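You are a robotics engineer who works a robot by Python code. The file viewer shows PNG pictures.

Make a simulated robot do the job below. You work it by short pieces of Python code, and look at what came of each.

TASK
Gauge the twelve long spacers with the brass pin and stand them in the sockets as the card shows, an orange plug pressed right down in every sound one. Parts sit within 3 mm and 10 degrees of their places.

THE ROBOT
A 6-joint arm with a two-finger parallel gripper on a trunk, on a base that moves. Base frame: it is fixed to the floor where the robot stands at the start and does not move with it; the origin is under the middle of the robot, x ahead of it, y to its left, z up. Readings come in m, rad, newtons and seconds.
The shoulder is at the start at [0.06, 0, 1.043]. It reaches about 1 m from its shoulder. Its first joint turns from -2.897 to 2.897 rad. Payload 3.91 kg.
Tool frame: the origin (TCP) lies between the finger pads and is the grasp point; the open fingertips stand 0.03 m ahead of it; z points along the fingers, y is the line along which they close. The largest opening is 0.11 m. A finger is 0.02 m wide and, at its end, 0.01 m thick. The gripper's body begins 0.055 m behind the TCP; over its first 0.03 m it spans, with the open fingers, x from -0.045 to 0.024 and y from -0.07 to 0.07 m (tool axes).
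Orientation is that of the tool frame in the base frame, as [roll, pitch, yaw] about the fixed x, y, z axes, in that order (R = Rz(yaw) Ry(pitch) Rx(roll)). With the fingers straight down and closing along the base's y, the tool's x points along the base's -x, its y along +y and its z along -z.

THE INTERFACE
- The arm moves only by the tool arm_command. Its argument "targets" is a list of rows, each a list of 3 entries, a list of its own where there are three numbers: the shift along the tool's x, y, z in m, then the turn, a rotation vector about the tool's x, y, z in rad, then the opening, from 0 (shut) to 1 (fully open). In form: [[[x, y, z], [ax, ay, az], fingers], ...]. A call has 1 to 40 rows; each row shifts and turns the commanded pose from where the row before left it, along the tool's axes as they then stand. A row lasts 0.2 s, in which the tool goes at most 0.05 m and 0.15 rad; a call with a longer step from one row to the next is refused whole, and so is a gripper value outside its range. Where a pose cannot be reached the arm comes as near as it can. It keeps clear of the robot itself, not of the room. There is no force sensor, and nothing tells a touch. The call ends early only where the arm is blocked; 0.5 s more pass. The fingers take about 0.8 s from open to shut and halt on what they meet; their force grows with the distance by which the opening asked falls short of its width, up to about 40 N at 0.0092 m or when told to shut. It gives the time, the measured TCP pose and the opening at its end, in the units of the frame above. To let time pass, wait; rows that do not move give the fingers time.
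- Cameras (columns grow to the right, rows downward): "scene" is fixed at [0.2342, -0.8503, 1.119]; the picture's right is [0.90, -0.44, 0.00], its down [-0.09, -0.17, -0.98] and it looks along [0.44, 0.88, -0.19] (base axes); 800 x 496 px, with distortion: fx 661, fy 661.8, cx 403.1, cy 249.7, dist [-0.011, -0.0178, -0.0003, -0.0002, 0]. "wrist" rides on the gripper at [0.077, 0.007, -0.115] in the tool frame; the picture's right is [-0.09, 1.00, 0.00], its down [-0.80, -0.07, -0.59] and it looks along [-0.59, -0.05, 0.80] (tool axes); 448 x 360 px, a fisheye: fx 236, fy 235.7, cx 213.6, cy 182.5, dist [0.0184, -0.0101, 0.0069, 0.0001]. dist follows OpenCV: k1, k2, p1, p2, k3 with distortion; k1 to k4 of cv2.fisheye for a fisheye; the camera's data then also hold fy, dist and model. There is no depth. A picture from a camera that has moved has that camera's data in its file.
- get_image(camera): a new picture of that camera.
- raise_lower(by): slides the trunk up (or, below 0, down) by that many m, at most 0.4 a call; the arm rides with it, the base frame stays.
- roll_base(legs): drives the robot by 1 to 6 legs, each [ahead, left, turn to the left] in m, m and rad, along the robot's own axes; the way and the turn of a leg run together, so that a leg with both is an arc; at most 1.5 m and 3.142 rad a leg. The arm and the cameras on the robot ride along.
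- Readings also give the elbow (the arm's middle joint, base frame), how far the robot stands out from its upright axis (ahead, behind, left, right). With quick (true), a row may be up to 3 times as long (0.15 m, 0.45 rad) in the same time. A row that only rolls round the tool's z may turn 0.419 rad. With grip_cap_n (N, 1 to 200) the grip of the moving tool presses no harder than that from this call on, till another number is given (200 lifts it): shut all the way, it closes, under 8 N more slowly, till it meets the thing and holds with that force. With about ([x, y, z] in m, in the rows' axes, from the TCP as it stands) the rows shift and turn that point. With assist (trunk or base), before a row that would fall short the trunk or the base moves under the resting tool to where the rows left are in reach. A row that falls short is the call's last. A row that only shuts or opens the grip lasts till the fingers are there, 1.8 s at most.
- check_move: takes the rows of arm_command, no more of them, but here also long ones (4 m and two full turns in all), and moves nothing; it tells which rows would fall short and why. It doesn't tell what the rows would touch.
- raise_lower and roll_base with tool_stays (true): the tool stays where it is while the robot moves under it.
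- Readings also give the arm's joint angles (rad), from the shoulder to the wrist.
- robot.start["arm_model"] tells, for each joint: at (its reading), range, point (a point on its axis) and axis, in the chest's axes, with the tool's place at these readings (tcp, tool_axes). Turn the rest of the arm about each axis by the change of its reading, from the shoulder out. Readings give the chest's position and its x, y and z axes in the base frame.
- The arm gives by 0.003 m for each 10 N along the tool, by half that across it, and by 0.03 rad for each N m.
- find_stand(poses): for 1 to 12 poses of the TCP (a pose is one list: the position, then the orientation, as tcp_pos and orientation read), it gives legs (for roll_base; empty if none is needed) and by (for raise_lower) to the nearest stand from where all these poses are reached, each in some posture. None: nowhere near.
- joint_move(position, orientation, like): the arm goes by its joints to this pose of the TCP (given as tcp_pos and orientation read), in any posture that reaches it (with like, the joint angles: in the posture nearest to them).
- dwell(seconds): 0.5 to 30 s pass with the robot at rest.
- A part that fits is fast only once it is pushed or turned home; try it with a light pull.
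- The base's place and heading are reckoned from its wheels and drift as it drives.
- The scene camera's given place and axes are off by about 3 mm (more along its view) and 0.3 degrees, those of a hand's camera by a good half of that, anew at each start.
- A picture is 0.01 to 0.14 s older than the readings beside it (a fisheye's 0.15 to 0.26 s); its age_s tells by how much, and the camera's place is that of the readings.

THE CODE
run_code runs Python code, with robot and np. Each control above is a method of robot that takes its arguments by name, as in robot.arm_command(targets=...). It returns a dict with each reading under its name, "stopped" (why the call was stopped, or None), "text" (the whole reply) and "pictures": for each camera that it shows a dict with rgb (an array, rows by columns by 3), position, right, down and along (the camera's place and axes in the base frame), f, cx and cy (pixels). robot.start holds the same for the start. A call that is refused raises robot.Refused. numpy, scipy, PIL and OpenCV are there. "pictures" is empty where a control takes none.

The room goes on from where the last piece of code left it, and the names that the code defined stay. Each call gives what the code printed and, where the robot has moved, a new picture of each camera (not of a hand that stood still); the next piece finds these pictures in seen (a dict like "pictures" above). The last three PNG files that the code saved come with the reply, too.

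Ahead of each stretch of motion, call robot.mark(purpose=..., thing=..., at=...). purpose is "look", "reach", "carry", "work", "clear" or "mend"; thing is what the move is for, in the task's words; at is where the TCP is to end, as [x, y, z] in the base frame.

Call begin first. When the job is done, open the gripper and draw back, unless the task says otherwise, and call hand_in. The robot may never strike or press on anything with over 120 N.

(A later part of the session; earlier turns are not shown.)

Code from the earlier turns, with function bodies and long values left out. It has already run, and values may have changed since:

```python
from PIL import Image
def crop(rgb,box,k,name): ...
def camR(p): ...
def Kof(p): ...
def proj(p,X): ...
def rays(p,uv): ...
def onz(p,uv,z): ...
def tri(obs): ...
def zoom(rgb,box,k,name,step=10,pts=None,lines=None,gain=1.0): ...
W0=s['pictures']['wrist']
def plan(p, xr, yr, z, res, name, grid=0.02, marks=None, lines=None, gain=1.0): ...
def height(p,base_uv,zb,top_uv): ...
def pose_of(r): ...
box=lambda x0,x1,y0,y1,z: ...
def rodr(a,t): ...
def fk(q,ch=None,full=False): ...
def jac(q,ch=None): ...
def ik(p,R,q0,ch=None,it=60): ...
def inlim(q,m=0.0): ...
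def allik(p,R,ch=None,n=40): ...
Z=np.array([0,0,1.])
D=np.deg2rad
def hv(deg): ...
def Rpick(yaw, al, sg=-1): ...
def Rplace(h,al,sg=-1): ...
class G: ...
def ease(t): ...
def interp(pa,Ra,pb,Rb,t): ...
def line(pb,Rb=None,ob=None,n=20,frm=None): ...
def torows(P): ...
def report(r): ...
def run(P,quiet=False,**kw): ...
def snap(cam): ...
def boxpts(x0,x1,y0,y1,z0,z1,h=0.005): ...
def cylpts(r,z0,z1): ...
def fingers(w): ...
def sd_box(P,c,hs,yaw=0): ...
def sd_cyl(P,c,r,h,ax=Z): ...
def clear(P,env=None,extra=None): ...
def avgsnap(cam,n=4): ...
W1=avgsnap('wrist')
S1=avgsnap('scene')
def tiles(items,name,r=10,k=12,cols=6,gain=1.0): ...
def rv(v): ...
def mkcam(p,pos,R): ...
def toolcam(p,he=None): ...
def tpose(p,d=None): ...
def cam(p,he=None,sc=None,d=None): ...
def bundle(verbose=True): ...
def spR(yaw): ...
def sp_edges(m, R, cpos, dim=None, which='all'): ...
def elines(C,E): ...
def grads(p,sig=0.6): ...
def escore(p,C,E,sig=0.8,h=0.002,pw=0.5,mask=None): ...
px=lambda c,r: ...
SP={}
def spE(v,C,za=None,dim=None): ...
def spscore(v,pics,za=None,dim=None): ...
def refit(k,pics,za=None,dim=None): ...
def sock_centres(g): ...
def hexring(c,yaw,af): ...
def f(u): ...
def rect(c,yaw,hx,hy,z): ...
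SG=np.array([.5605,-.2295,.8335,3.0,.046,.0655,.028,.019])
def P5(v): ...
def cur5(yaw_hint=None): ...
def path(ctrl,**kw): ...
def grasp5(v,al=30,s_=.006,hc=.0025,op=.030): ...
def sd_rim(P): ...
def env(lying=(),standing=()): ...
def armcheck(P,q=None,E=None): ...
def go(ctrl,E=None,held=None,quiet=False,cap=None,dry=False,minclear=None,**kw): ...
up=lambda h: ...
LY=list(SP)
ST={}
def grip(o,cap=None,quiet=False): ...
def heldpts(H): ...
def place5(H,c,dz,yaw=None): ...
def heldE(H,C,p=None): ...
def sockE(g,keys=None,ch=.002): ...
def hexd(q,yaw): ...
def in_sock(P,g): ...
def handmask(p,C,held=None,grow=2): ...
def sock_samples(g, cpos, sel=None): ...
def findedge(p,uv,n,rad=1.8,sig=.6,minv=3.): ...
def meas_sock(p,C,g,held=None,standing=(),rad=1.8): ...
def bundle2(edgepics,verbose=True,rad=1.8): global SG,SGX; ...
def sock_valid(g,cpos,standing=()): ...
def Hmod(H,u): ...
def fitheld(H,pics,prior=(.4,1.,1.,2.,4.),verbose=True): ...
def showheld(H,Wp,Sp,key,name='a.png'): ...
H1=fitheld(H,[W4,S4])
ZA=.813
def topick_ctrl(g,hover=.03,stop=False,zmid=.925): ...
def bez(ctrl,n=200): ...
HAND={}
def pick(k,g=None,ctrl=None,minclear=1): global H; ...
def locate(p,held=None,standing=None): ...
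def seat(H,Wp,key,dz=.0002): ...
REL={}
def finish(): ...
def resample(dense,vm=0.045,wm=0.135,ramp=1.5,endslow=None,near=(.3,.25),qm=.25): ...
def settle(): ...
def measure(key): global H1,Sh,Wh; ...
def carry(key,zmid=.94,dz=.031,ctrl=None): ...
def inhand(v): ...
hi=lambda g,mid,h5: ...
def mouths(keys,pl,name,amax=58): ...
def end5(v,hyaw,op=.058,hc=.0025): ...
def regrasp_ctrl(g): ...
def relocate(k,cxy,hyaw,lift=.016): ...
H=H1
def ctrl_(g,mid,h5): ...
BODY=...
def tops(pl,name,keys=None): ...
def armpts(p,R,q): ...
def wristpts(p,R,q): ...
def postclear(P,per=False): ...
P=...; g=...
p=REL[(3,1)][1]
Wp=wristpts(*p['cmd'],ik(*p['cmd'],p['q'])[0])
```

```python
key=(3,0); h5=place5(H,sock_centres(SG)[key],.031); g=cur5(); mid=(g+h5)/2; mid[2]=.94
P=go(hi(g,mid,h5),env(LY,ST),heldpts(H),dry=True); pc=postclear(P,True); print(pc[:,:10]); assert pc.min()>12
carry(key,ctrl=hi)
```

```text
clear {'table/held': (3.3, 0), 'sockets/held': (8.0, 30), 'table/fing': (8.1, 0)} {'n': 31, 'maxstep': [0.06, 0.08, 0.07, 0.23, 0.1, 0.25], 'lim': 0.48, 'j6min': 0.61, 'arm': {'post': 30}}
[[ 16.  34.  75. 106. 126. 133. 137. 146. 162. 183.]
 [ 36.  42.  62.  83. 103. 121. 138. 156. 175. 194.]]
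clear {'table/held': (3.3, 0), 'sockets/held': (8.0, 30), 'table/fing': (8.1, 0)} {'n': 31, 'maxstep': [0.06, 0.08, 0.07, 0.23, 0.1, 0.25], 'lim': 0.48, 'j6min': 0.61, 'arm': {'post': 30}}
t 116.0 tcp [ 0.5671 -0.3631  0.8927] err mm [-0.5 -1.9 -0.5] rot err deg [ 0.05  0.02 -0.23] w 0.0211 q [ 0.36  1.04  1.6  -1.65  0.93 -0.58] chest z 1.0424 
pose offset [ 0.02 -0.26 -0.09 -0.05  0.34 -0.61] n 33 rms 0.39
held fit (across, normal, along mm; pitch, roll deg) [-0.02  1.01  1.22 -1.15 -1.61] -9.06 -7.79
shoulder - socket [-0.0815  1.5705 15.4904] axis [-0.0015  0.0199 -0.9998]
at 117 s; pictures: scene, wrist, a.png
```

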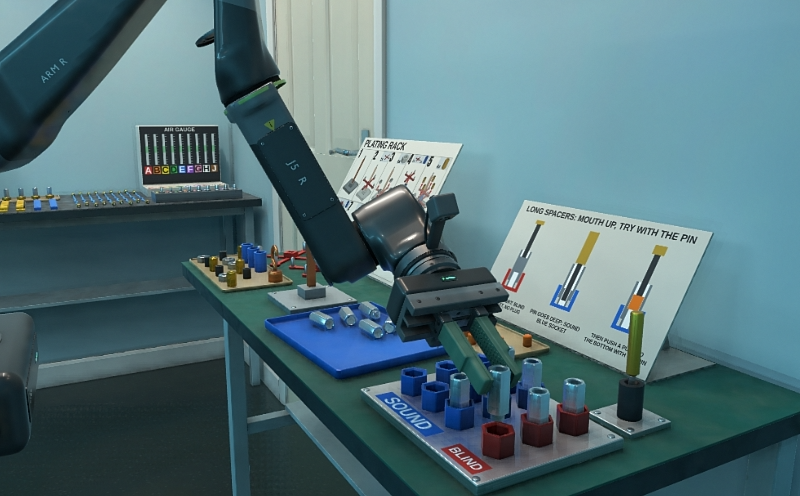

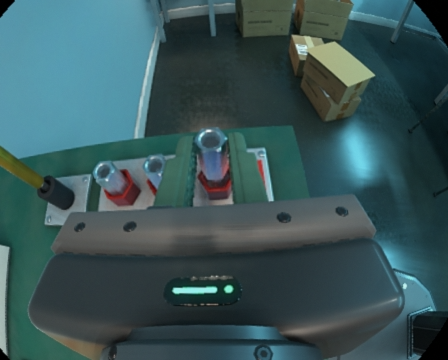

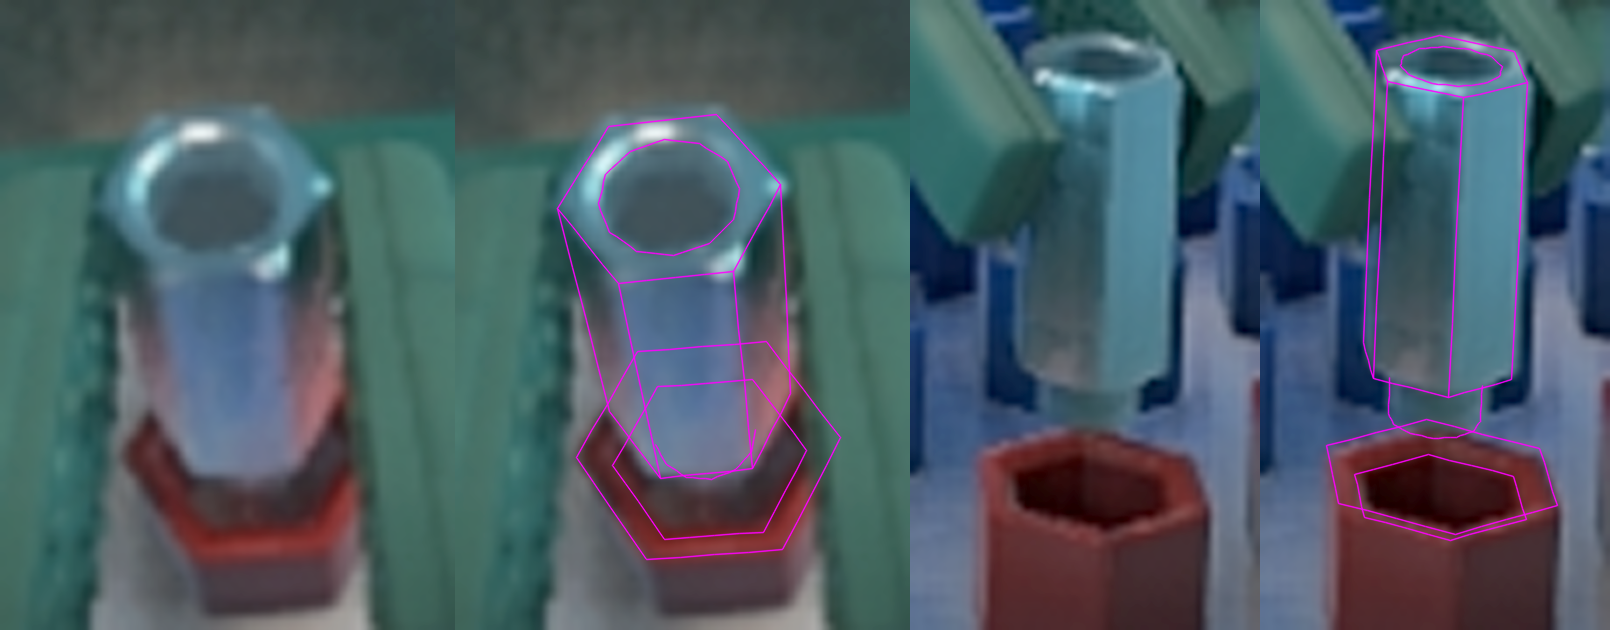

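```python
def finish():
    key=G.key; seat(H1,Wh,key,-.0003)
    robot.mark(purpose='clear',thing='long spacer',at=G.cp.tolist())
    grip(.031,quiet=True); ST[key]=G.k
    Wr=avgsnap('wrist',2);Sr=avgsnap('scene',2); Wr['d']=Sr['d']=Wh['d']; REL[key]=(Wr,Sr); showheld(H1,Wr,Sr,key,'r.png')
finish()
for k in LY:
  for s_,op in ((.006,.027),(.008,.026),(.001,.026)):
    g=grasp5(SP[k],s_=s_,op=op); c=clear([P5(g+up(h)) for h in np.arange(0,.02,.002)],env([j for j in LY if j!=k]))
    print(k,s_,op,{a:float(b[0]) for a,b in c.items() if b[0]<6 and a!='table/fing'})
```

```text
move mm [  0.1  -1.4 -30. ]
t 117.8 tcp [ 0.568  -0.3651  0.8622] err mm [ 0.4 -2.4 -1. ] rot err deg [-0.06  0.07 -0.51] w 0.0211 q [ 0.37  1.1   1.58 -1.69  0.94 -0.52] chest z 1.0424 
6 0.006 0.027 {'sp7/fing': 3.5}
6 0.008 0.026 {'sp7/fing': 4.6}
6 0.001 0.026 {'sp7/fing': 3.5}
7 0.006 0.027 {'sp6/fing': 4.2}
7 0.008 0.026 {'sp6/fing': 5.3}
7 0.001 0.026 {'sp6/fing': 3.1}
8 0.006 0.027 {'sp11/fing': -3.9}
8 0.008 0.026 {'sp11/fing': -3.9}
8 0.001 0.026 {'sp11/fing': -2.5}
10 0.006 0.027 {'rim/fing': 1.7, 'post/body': 3.7, 'sp7/fing': 5.5}
10 0.008 0.026 {'rim/fing': 2.4, 'post/body': 3.5}
10 0.001 0.026 {'rim/fing': 1.6, 'post/body': 2.9}
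11 0.006 0.027 {'sp8/fing': -2.6}
11 0.008 0.026 {'sp8/fing': -1.0}
11 0.001 0.026 {'sp8/fing': -5.2}
at 119 s; pictures: scene, wrist, r.png
```

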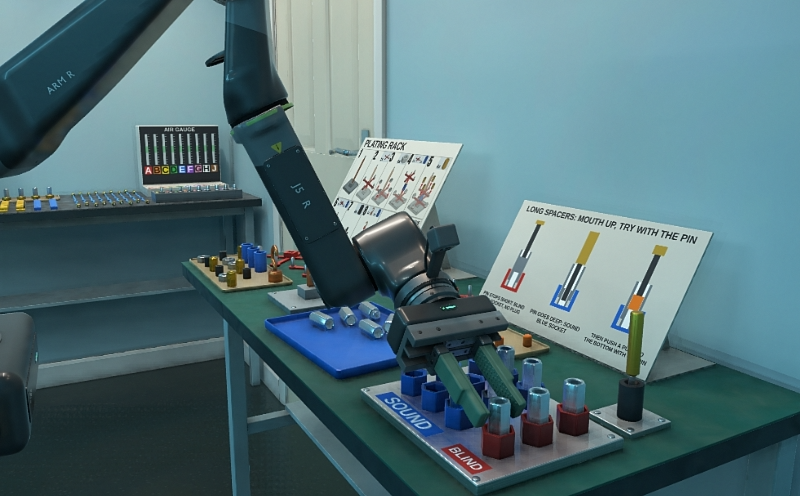

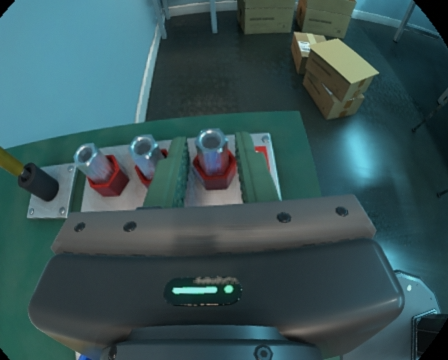

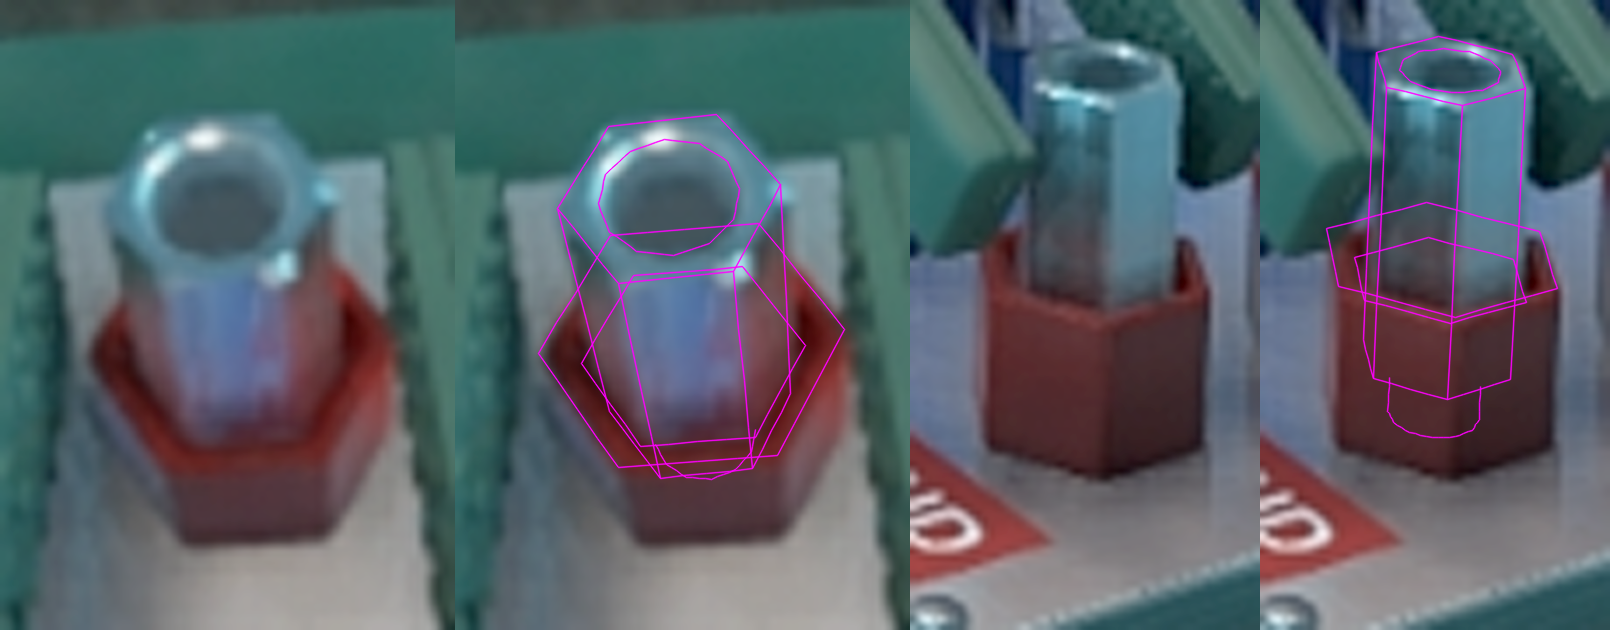

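```python
def topick_ctrl(g,hover=.03,stop=False,zmid=.925):
    c=cur5(); back=np.r_[hv(c[3])*.02 if c[4]<-20 else np.zeros(3),0,0,0]; mid=(c+g)/2; mid[2]=zmid; mid[5]=g[5]; a=c+up(.045)+back; a[3:5]=c[3:5]+(g[3:5]-c[3:5])*.03
    return [a,mid,g+up(hover+.04),g+up(hover)]+([] if stop else [g])
pick(6,g=grasp5(SP[6],op=.0275))
carry((1,1))
```

```text
clear {'sp7/fing': (3.3, 16), 'table/fing': (3.5, 16), 'standing/fing': (4.8, 0)} {'n': 17, 'maxstep': [0.05, 0.09, 0.03, 0.24, 0.07, 0.18], 'lim': 0.83, 'j6min': 0.75, 'arm': {}}
t 122.8 tcp [0.5589 0.0376 0.8371] err mm [ 1.4 -0.8 -0.4] rot err deg [-0.17 -0.21 -0.07] w 0.0273 q [ 0.02  0.96  1.4   0.62  1.   -2.18] chest z 1.0426 
t 123.8 tcp [0.5585 0.0371 0.8373] err mm [ 1.  -1.3 -0.2] rot err deg [-0.13 -0.11 -0.01] w 0.0212 q [ 0.02  0.96  1.4   0.62  1.   -2.18] chest z 1.0426 
clear {'table/held': (3.4, 0), 'sockets/held': (8.0, 15), 'table/fing': (8.3, 0)} {'n': 16, 'maxstep': [0.03, 0.08, 0.03, 0.19, 0.06, 0.14], 'lim': 0.83, 'j6min': 0.87, 'arm': {}}
t 127.5 tcp [ 0.6086 -0.2531  0.8927] err mm [ 0.  -4.  -1.1] rot err deg [-0.08 -0.2   0.01] w 0.0212 q [ 0.12  1.05  1.56 -1.42  1.04 -0.62] chest z 1.0426 
pose offset [ 0.68 -1.26 -0.14  0.41 -1.4   0.22] n 132 rms 0.5
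held fit (across, normal, along mm; pitch, roll deg) [ 0.03  0.72 -0.89 -0.69  0.09] -8.33 -7.69
shoulder - socket [ 0.6637 -0.0252 17.5422] axis [ 0.0009  0.0124 -0.9999]
at 128 s; pictures: scene, wrist, g.png, a.png
```

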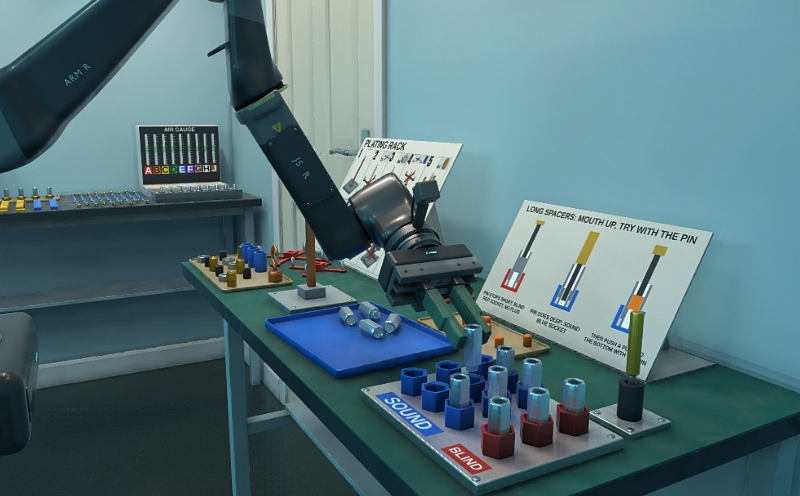

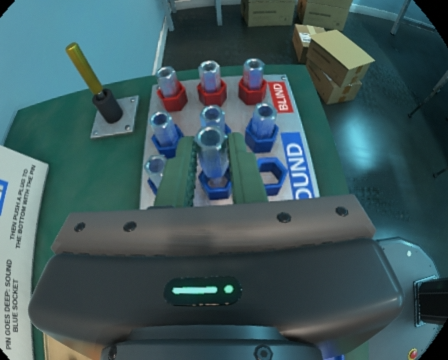

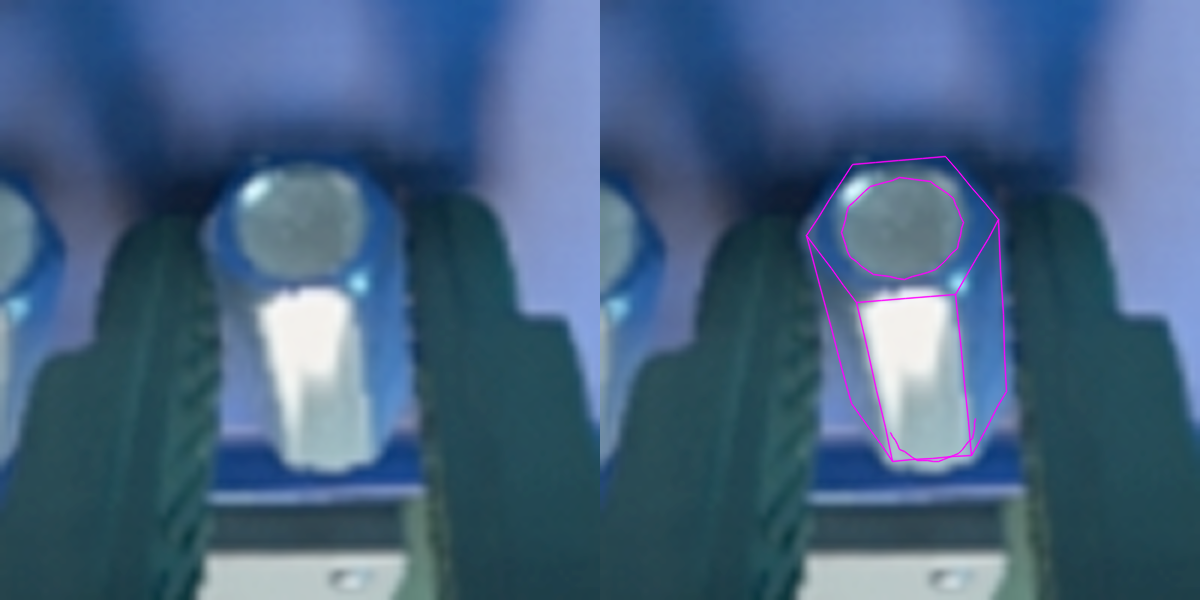

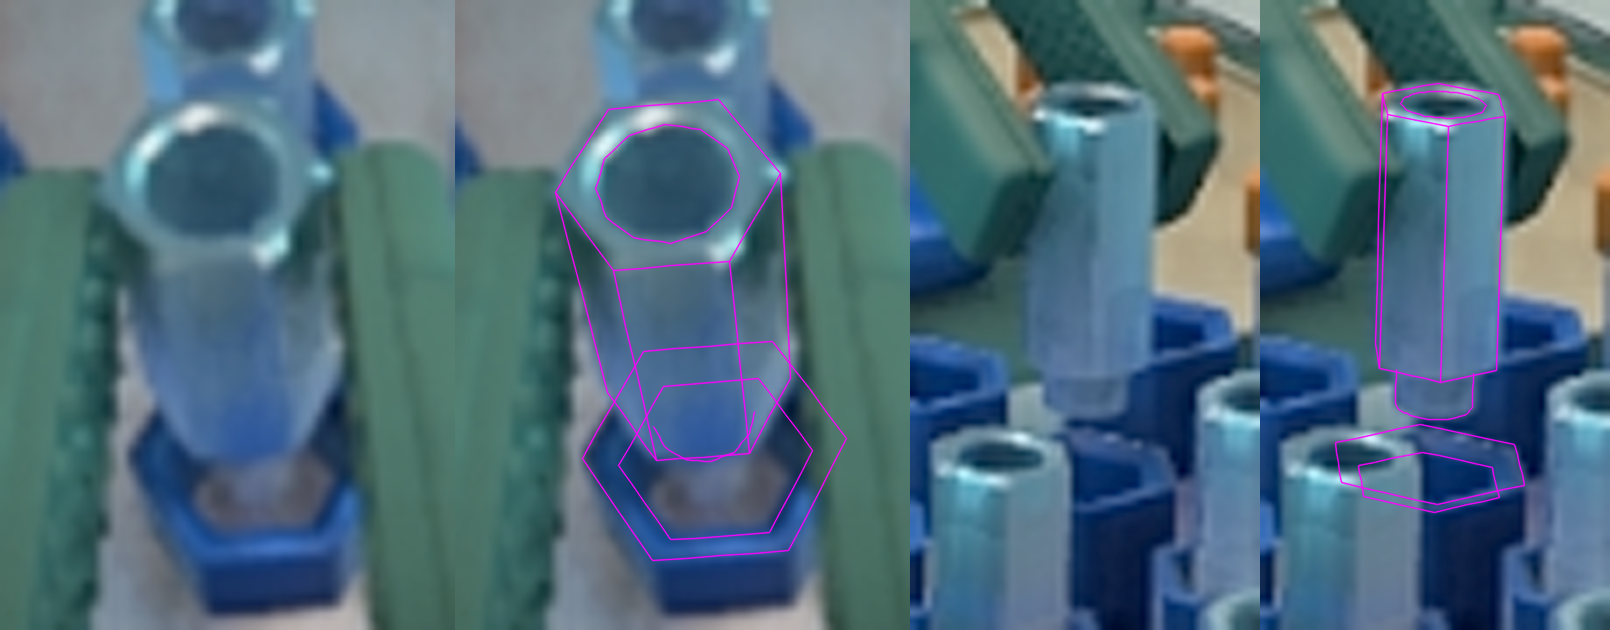

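```python
finish()
pick(7)
carry((1,0))
```

```text
move mm [ -0.7   0.1 -32. ]
t 129.2 tcp [ 0.6078 -0.2522  0.8613] err mm [-0.1 -3.2 -0.4] rot err deg [-0.08 -0.17  0.01] w 0.0212 q [ 0.12  1.11  1.55 -1.45  1.03 -0.56] chest z 1.0426 
clear {'table/fing': (3.5, 16), 'standing/fing': (4.7, 0), 'sp10/fing': (7.0, 16), 'sockets/fing': (8.2, 0)} {'n': 17, 'maxstep': [0.04, 0.08, 0.03, 0.19, 0.04, 0.13], 'lim': 0.95, 'j6min': 0.88, 'arm': {}}
t 133.8 tcp [0.5943 0.0404 0.8353] err mm [ 0.5 -1.3 -2.2] rot err deg [-0.32  0.01 -0.12] w 0.0311 q [ 0.02  0.96  1.38  0.7   0.87 -1.93] chest z 1.0426 
t 134.8 tcp [0.5939 0.0396 0.8375] err mm [ 0.1 -2.1  0. ] rot err deg [ 0.29 -0.17 -0.06] w 0.0209 q [ 0.03  0.96  1.37  0.71  0.88 -1.94] chest z 1.0426 
clear {'table/held': (3.4, 0), 'sockets/held': (8.0, 15), 'table/fing': (8.3, 0)} {'n': 16, 'maxstep': [0.04, 0.07, 0.04, 0.21, 0.04, 0.15], 'lim': 0.95, 'j6min': 0.88, 'arm': {}}
t 138.3 tcp [ 0.563  -0.2533  0.8934] err mm [ 0.4 -2.1 -0.4] rot err deg [ 0.03 -0.16 -0.16] w 0.0209 q [ 0.14  1.    1.71 -1.49  1.01 -0.51] chest z 1.0426 
pose offset [ 0.14 -0.07  0.26  2.37 -0.95 -2.33] n 128 rms 0.5
held fit (across, normal, along mm; pitch, roll deg) [-0.03  0.26  0.16  0.39 -2.34] -8.64 -8.49
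shoulder - socket [ 0.1573  0.0105 16.8415] axis [ 0.0014 -0.0044 -1.    ]
at 139 s; pictures: scene, wrist, r.png, g.png, a.png
```

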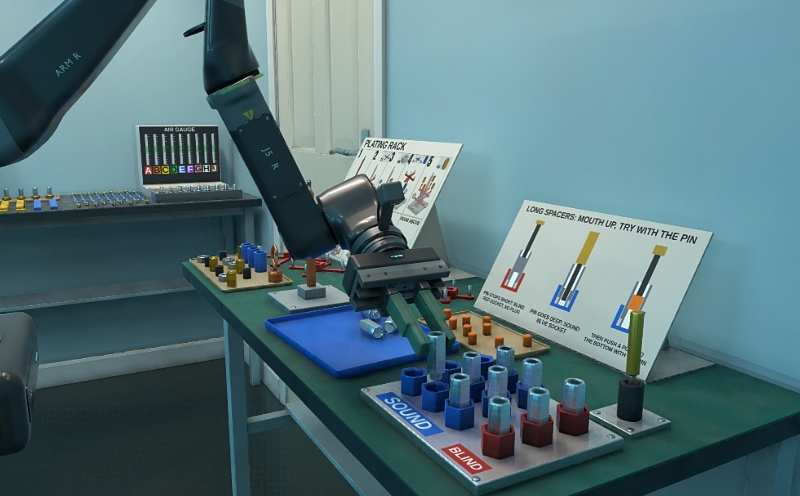

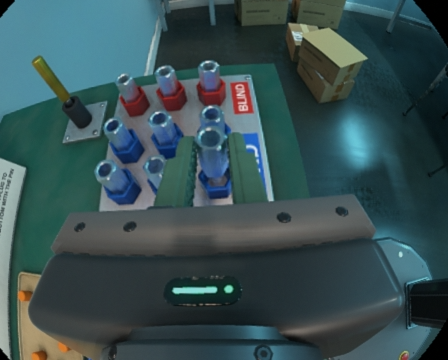

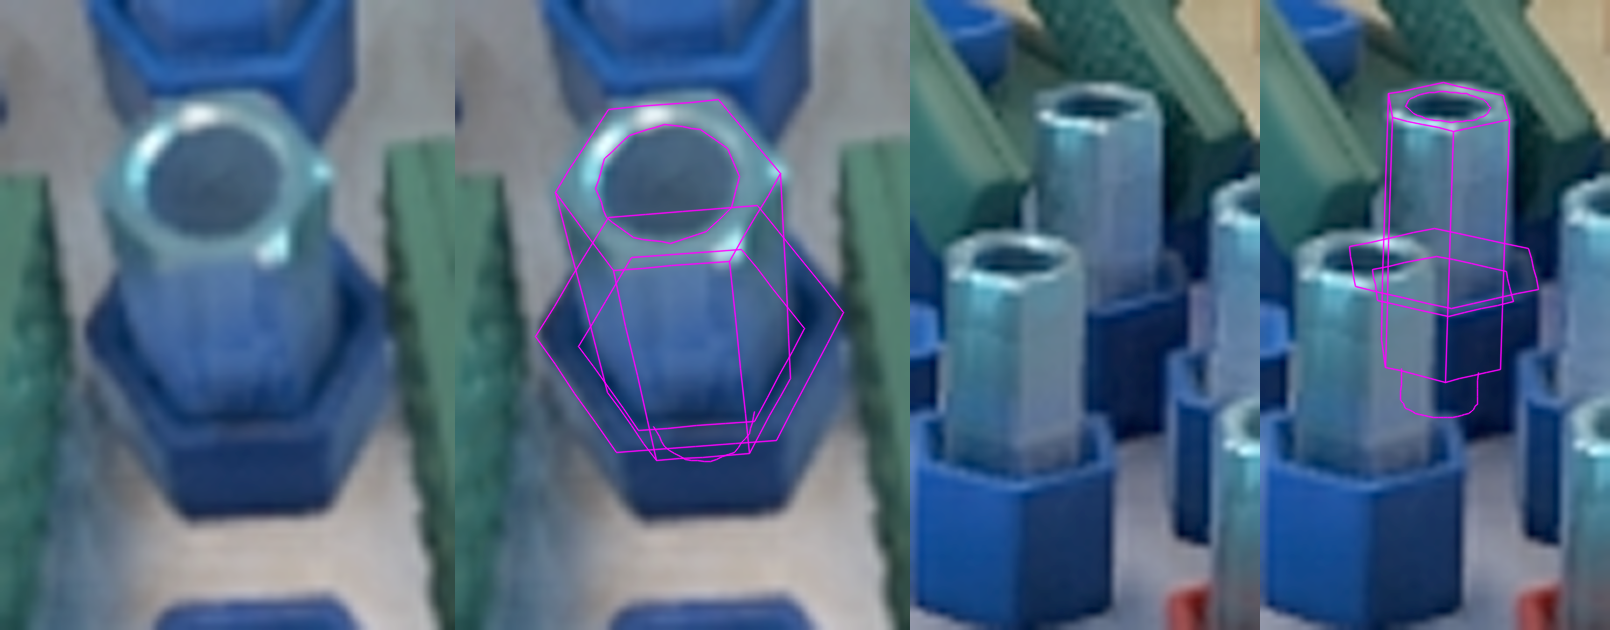

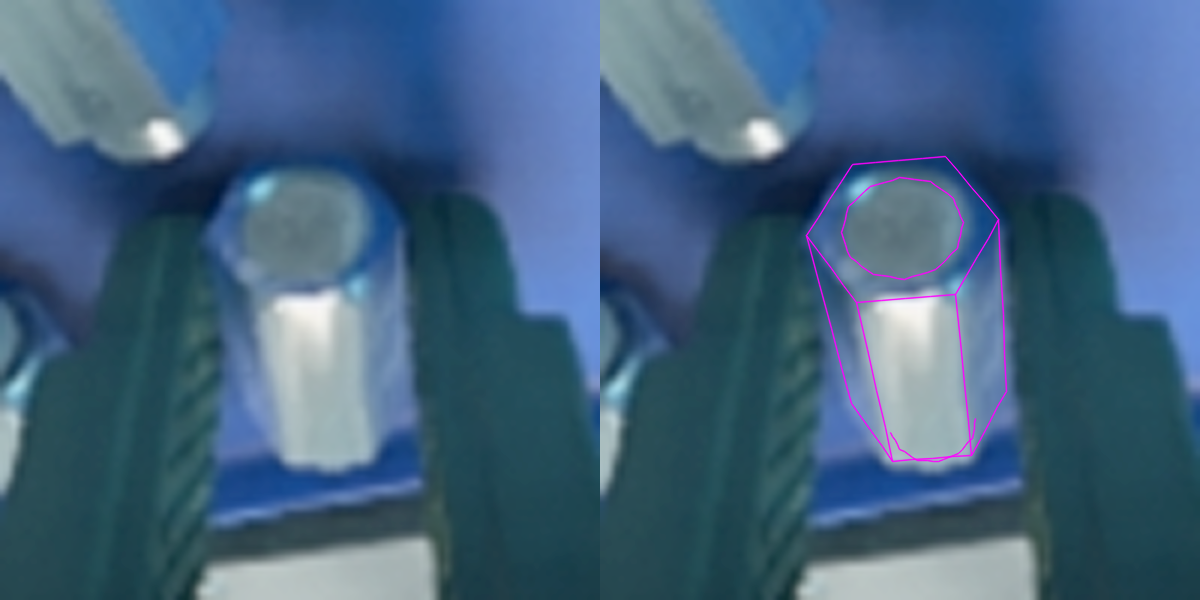

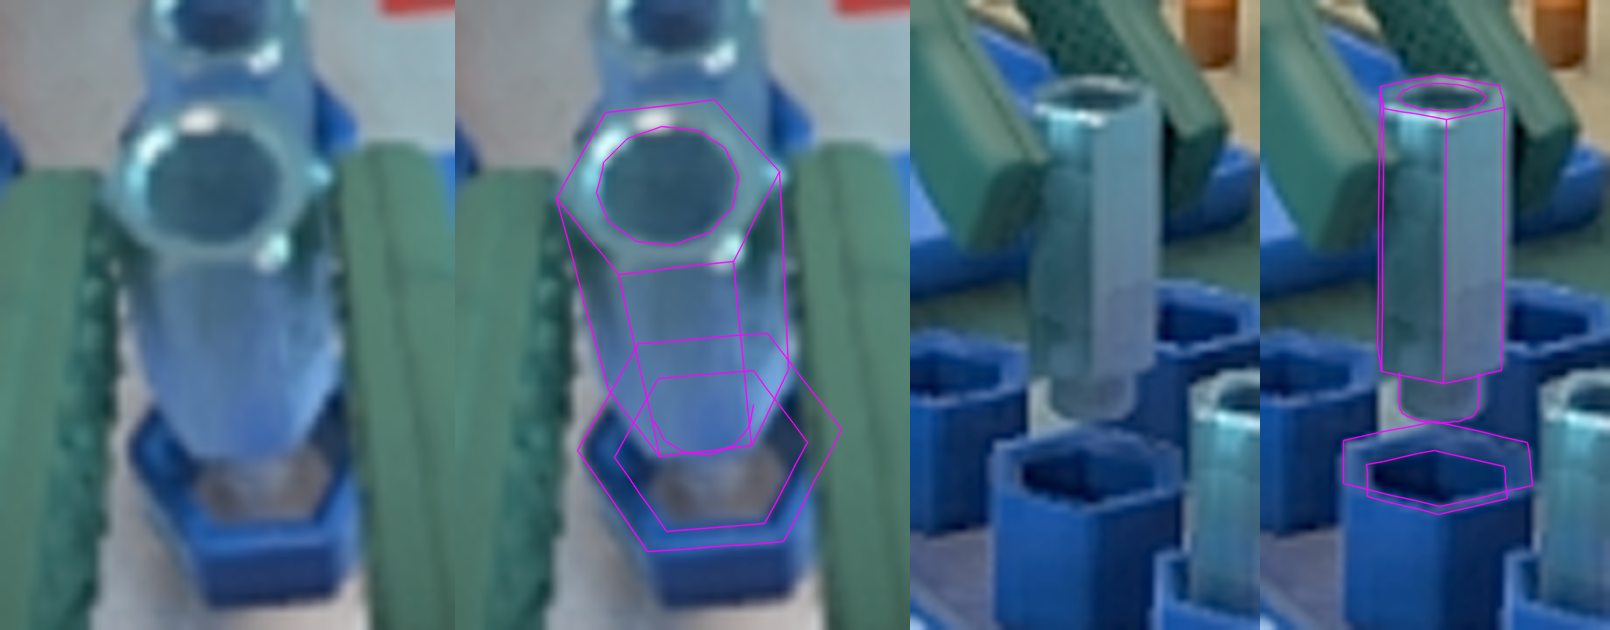

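```python
finish()
pl=[(W1,cam(W1),1.),(S1,cam(S1),1),(HAND[12][0],cam(HAND[12][0]),1.5),(HAND[5][0],cam(HAND[5][0]),1.5),(HAND[7][0],cam(HAND[7][0]),1.)]
for k in (8,11): v=refit(k,pl); print(k,v,(v-SP[k])*[1000,1000,1]); SP[k]=v
Cg=cam(HAND[7][0]); zoom(HAND[7][0]['rgb'],(60,0,330,190),5,'a.png',lines=sum([elines(Cg,spE(SP[k],Cg)) for k in LY],[]))
for al in (20,25,30):
  for s_ in (.008,.010,.012,.014):
    g=grasp5(SP[11],al,s_=s_,op=.026); c=clear([P5(g+up(h)) for h in np.arange(0,.02,.002)],env([8,10]))
    print(al,s_,'front corner over socket rim mm %.1f'%(49.5-22.3-s_*1000-20*np.cos(D(al))),{a:float(b[0]) for a,b in c.items() if b[0]<6 and a!='table/fing'})
```

```text
move mm [ -0.1  -0.  -31.3]
t 140.1 tcp [ 0.5618 -0.2544  0.8619] err mm [-0.6 -3.2 -0.5] rot err deg [ 0.2  -0.1  -0.43] w 0.0209 q [ 0.15  1.06  1.7  -1.53  1.01 -0.44] chest z 1.0426 
8 [ 0.6061 -0.0314 93.6797] [-0.0026 -0.004  -0.1279]
11 [ 0.6299 -0.0161 53.4011] [-0.4067  0.2718 -1.5495]
20 0.008 front corner over socket rim mm 0.4 {'sp8/fing': 0.2}
20 0.01 front corner over socket rim mm -1.6 {'sp8/fing': 1.4}
20 0.012 front corner over socket rim mm -3.6 {'sp8/fing': 2.7}
20 0.014 front corner over socket rim mm -5.6 {'sp8/fing': 3.9}
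25 0.008 front corner over socket rim mm 1.1 {'sp8/fing': -0.4}
25 0.01 front corner over socket rim mm -0.9 {'sp8/fing': 0.8}
25 0.012 front corner over socket rim mm -2.9 {'sp8/fing': 2.1}
25 0.014 front corner over socket rim mm -4.9 {'sp8/fing': 3.3}
30 0.008 front corner over socket rim mm 1.9 {'sp8/fing': -1.0}
30 0.01 front corner over socket rim mm -0.1 {'sp8/fing': 0.1}
30 0.012 front corner over socket rim mm -2.1 {'sp8/fing': 1.3}
30 0.014 front corner over socket rim mm -4.1 {'sp8/fing': 2.5}
at 141 s; pictures: scene, wrist, r.png, a.png
```

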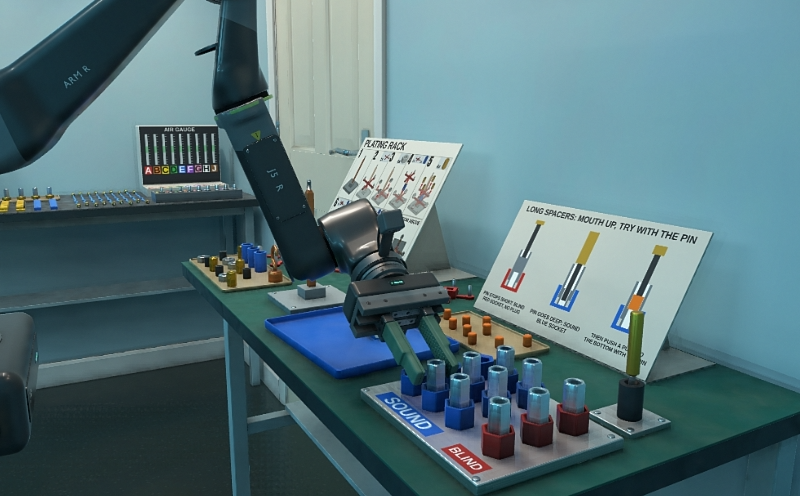

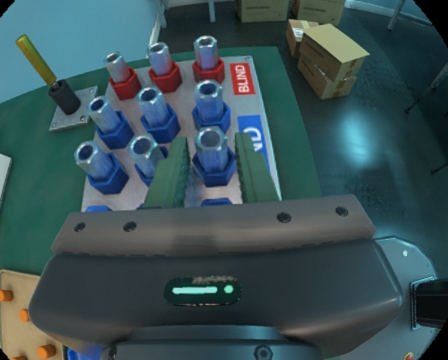

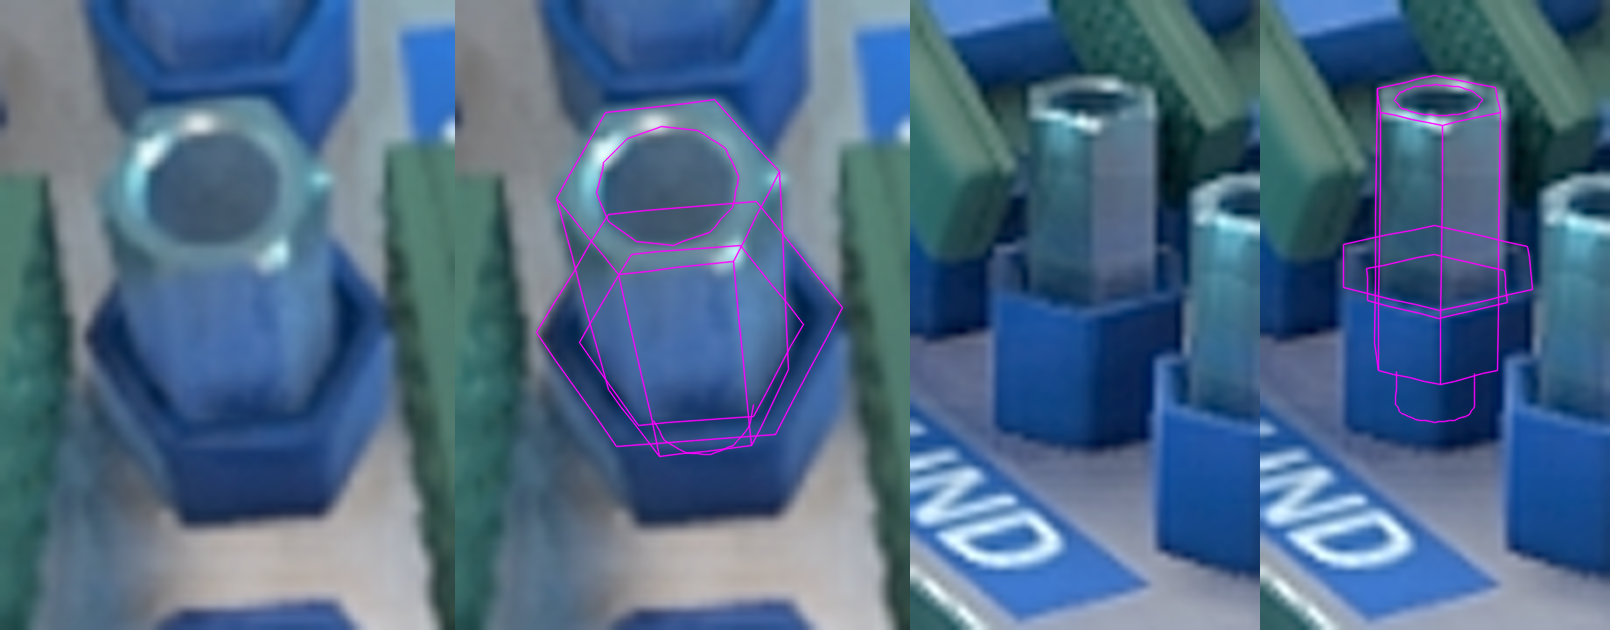

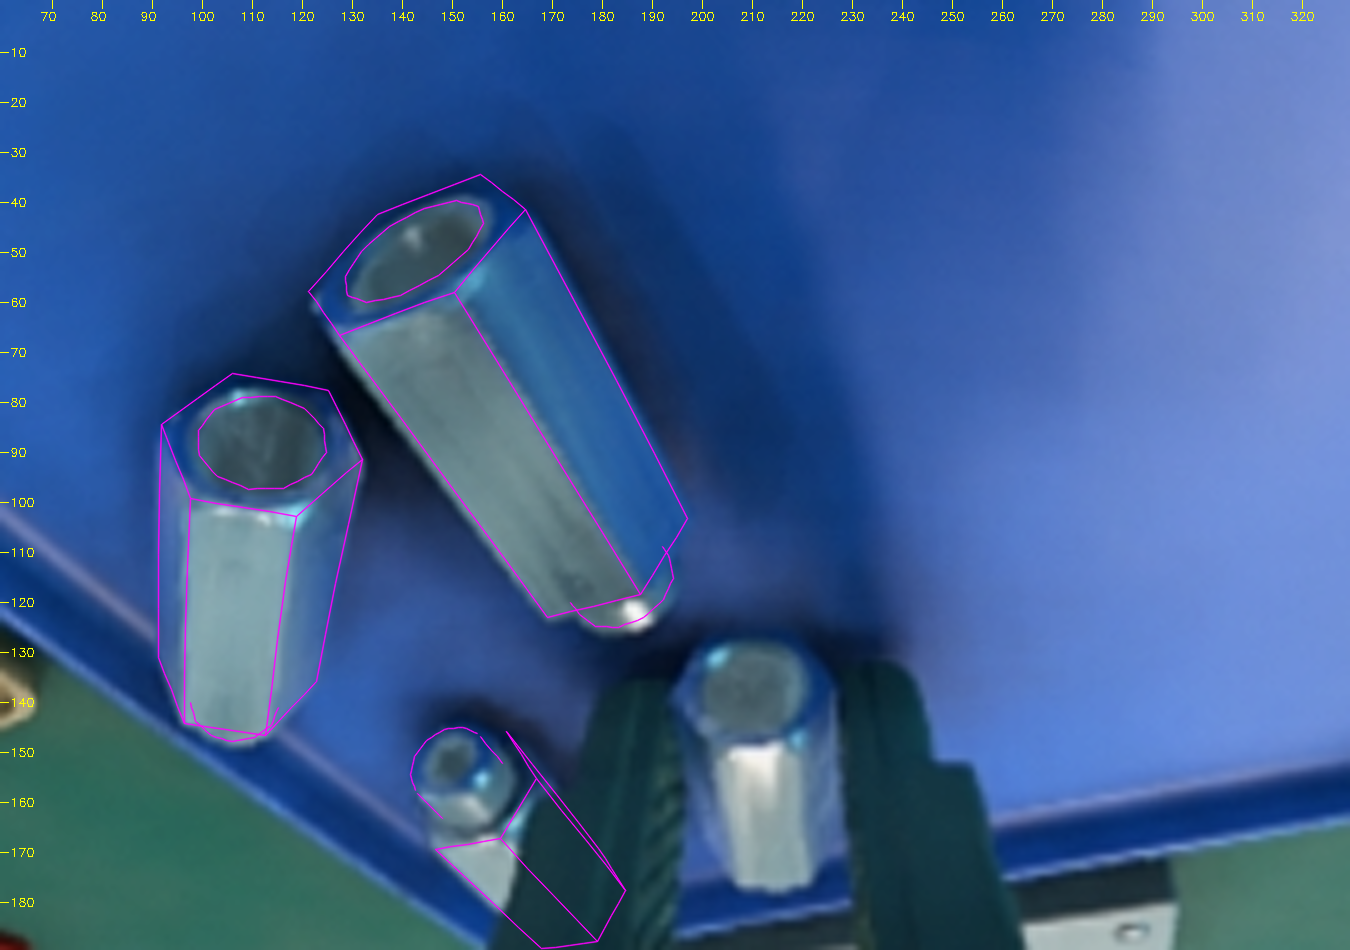

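```python
g=grasp5(SP[11],25,s_=.011,op=.026)
robot.mark(purpose='reach',thing='long spacer',at=P5(g)[0].tolist())
go(topick_ctrl(g,hover=.018,stop=True),env(LY,ST),minclear=1); settle()
Wx=avgsnap('wrist',3);Cx=cam(Wx)
for k in (11,8): v=refit(k,[(Wx,Cx,1)]); print(k,(v-SP[k])*[1000,1000,1])
Image.fromarray(np.hstack([zoom(Wx['rgb'],(160,50,300,190),5.5,None,lines=l,gain=1.3) for l in (None,sum([elines(Cx,spE(SP[k],Cx)) for k in (8,11)],[]))])).save('a.png')
```

```text
clear {'standing/fing': (4.9, 0), 'sp11/fing': (7.0, 15), 'sp8/fing': (7.9, 15), 'sockets/fing': (9.2, 0)} {'n': 16, 'maxstep': [0.04, 0.06, 0.07, 0.23, 0.09, 0.16], 'lim': 0.95, 'j6min': 0.69, 'arm': {}}
t 144.6 tcp [ 0.633  -0.0117  0.8549] err mm [-1.3 -1.6 -1. ] rot err deg [-0.17 -0.1  -0.17] w 0.0264 q [ 0.05  0.92  1.38  0.58  0.68 -1.41] chest z 1.0426 
11 [ 1.0909  2.1581 -0.6498]
8 [0.5966 1.7715 1.0489]
at 145 s; pictures: scene, wrist, a.png
```

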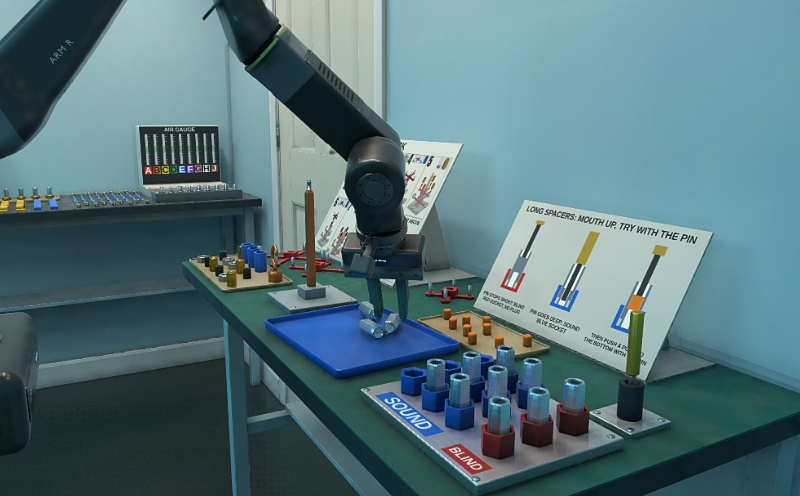

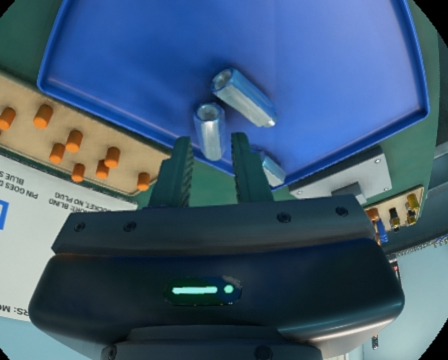

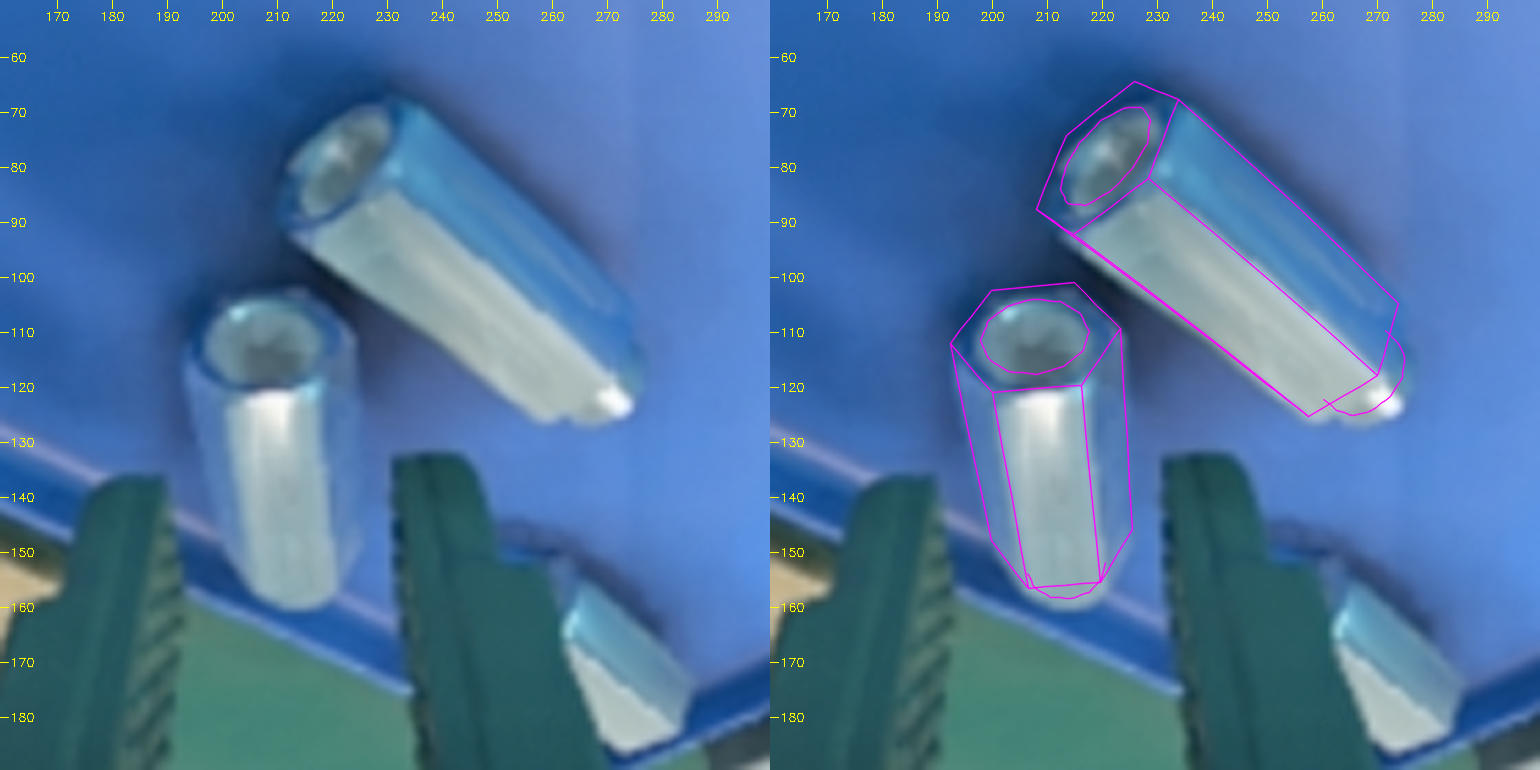

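```python
SP[11][:2]+=hv(SP[11][2])[:2]*.001+np.cross(Z,hv(SP[11][2]))[:2]*.0002
g=grasp5(SP[11],25,s_=.011,hc=.003,op=.026)
pick(11,g=g,ctrl=[g])
```

```text
clear {'sp8/fing': (2.0, 2), 'table/fing': (4.0, 2), 'rim/fing': (9.3, 2)} {'n': 3, 'maxstep': [0.0, 0.02, 0.01, 0.01, 0.01, 0.01], 'lim': 1.11, 'j6min': 0.66, 'arm': {}}
t 145.9 tcp [ 0.635  -0.0115  0.8378] err mm [ 0.3 -2.3 -0.6] rot err deg [-0.17 -0.1  -0.17] w 0.0264 q [ 0.05  0.95  1.37  0.6   0.65 -1.44] chest z 1.0426 
t 147.0 tcp [ 0.6353 -0.0115  0.838 ] err mm [ 0.6 -2.3 -0.4] rot err deg [-0.25  0.08 -0.18] w 0.0209 q [ 0.05  0.95  1.37  0.6   0.66 -1.43] chest z 1.0426
at 147 s; pictures: scene, wrist, g.png
```

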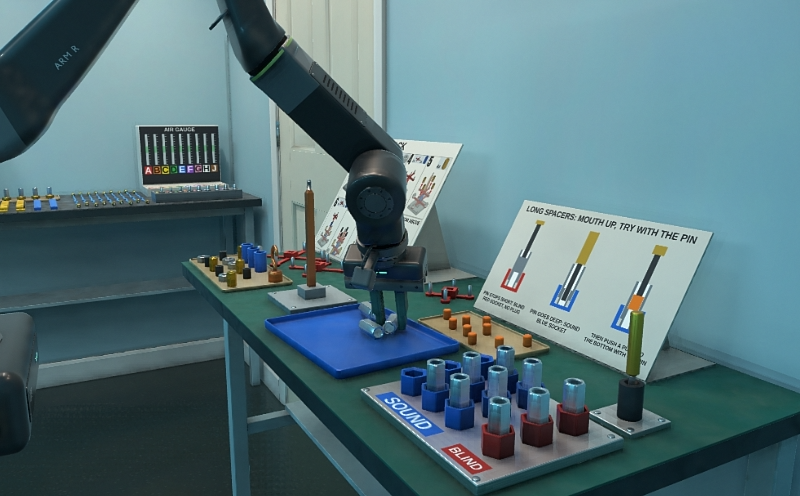

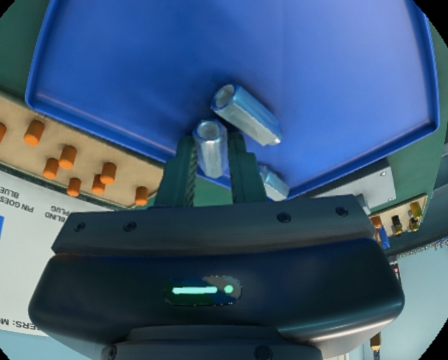

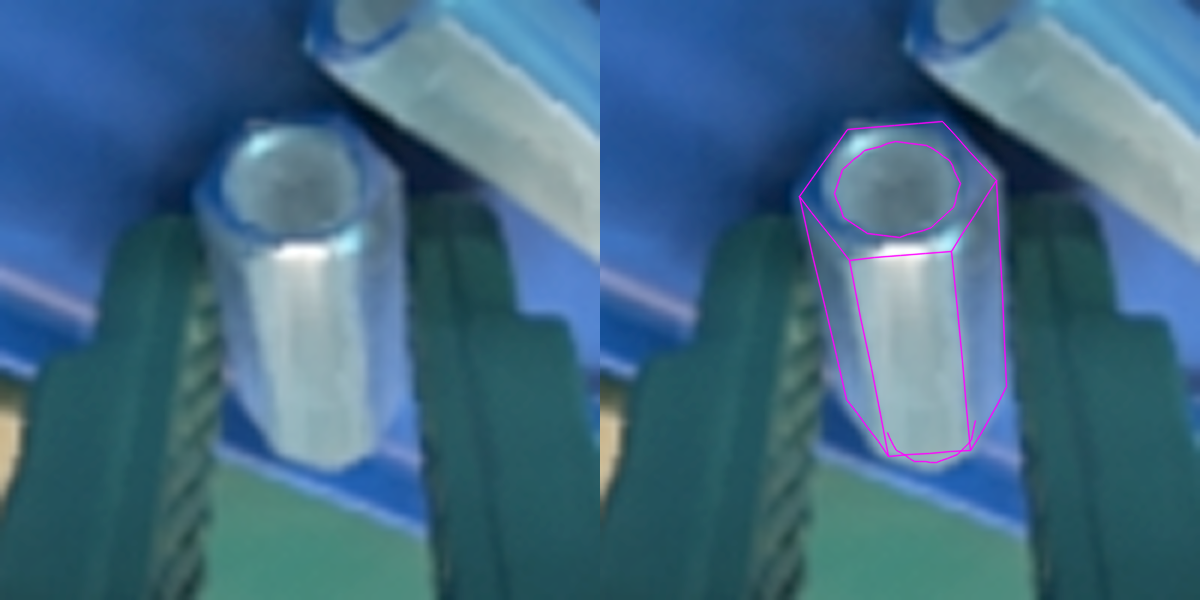

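```python
for key in ((0,2),(0,1),(0,0)):
    Pp=[P5(place5(H,sock_centres(SG)[key],.003)+[0,0,0,0,0,.031])]; print(key,clear(Pp,env(LY,ST)),armcheck(Pp,np.array([.1,1.1,0,1.5,-1.4,1.,-.6]),env(LY,ST))[0])
carry((0,2))
```

```text
(0, 2) {'sockets/fing': (np.float64(2.4), 0), 'rim/body': (np.float64(29.0), 0)} {'n': 1, 'maxstep': [0.1, 0.1, 0.12, 0.04, 0.17, 0.01], 'lim': 0.83, 'j6min': 1.0, 'arm': {}}
(0, 1) {'sockets/fing': (np.float64(2.4), 0), 'rim/body': (np.float64(28.9), 0)} {'n': 1, 'maxstep': [0.09, 0.05, 0.05, 0.02, 0.15, 0.11], 'lim': 0.86, 'j6min': 1.0, 'arm': {}}
(0, 0) {'sockets/fing': (np.float64(2.4), 0), 'rim/body': (np.float64(28.9), 0)} {'n': 1, 'maxstep': [0.07, 0.0, 0.21, 0.08, 0.13, 0.23], 'lim': 0.88, 'j6min': 1.0, 'arm': {}}
clear {'table/held': (3.3, 0), 'rim/held': (7.0, 0), 'sockets/held': (8.0, 16), 'sp8/held': (8.1, 0), 'table/fing': (8.7, 0)} {'n': 17, 'maxstep': [0.02, 0.04, 0.04, 0.18, 0.11, 0.12], 'lim': 0.82, 'j6min': 0.66, 'arm': {}}
t 150.9 tcp [ 0.6519 -0.2028  0.8852] err mm [-0.6 -2.8 -0.8] rot err deg [-0.01 -0.16  0.14] w 0.0209 q [ 0.    1.14  1.41 -1.36  1.18 -0.64] chest z 1.0426 
pose offset [ 0.69 -0.25  0.22 -0.46 -2.33  1.49] n 199 rms 0.42
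held fit (across, normal, along mm; pitch, roll deg) [ 0.12  0.81 -0.72 -0.96 -0.34] -8.96 -8.11
shoulder - socket [ 0.616   1.2343 17.7565] axis [ 0.0015  0.0163 -0.9999]
at 151 s; pictures: scene, wrist, a.png
```

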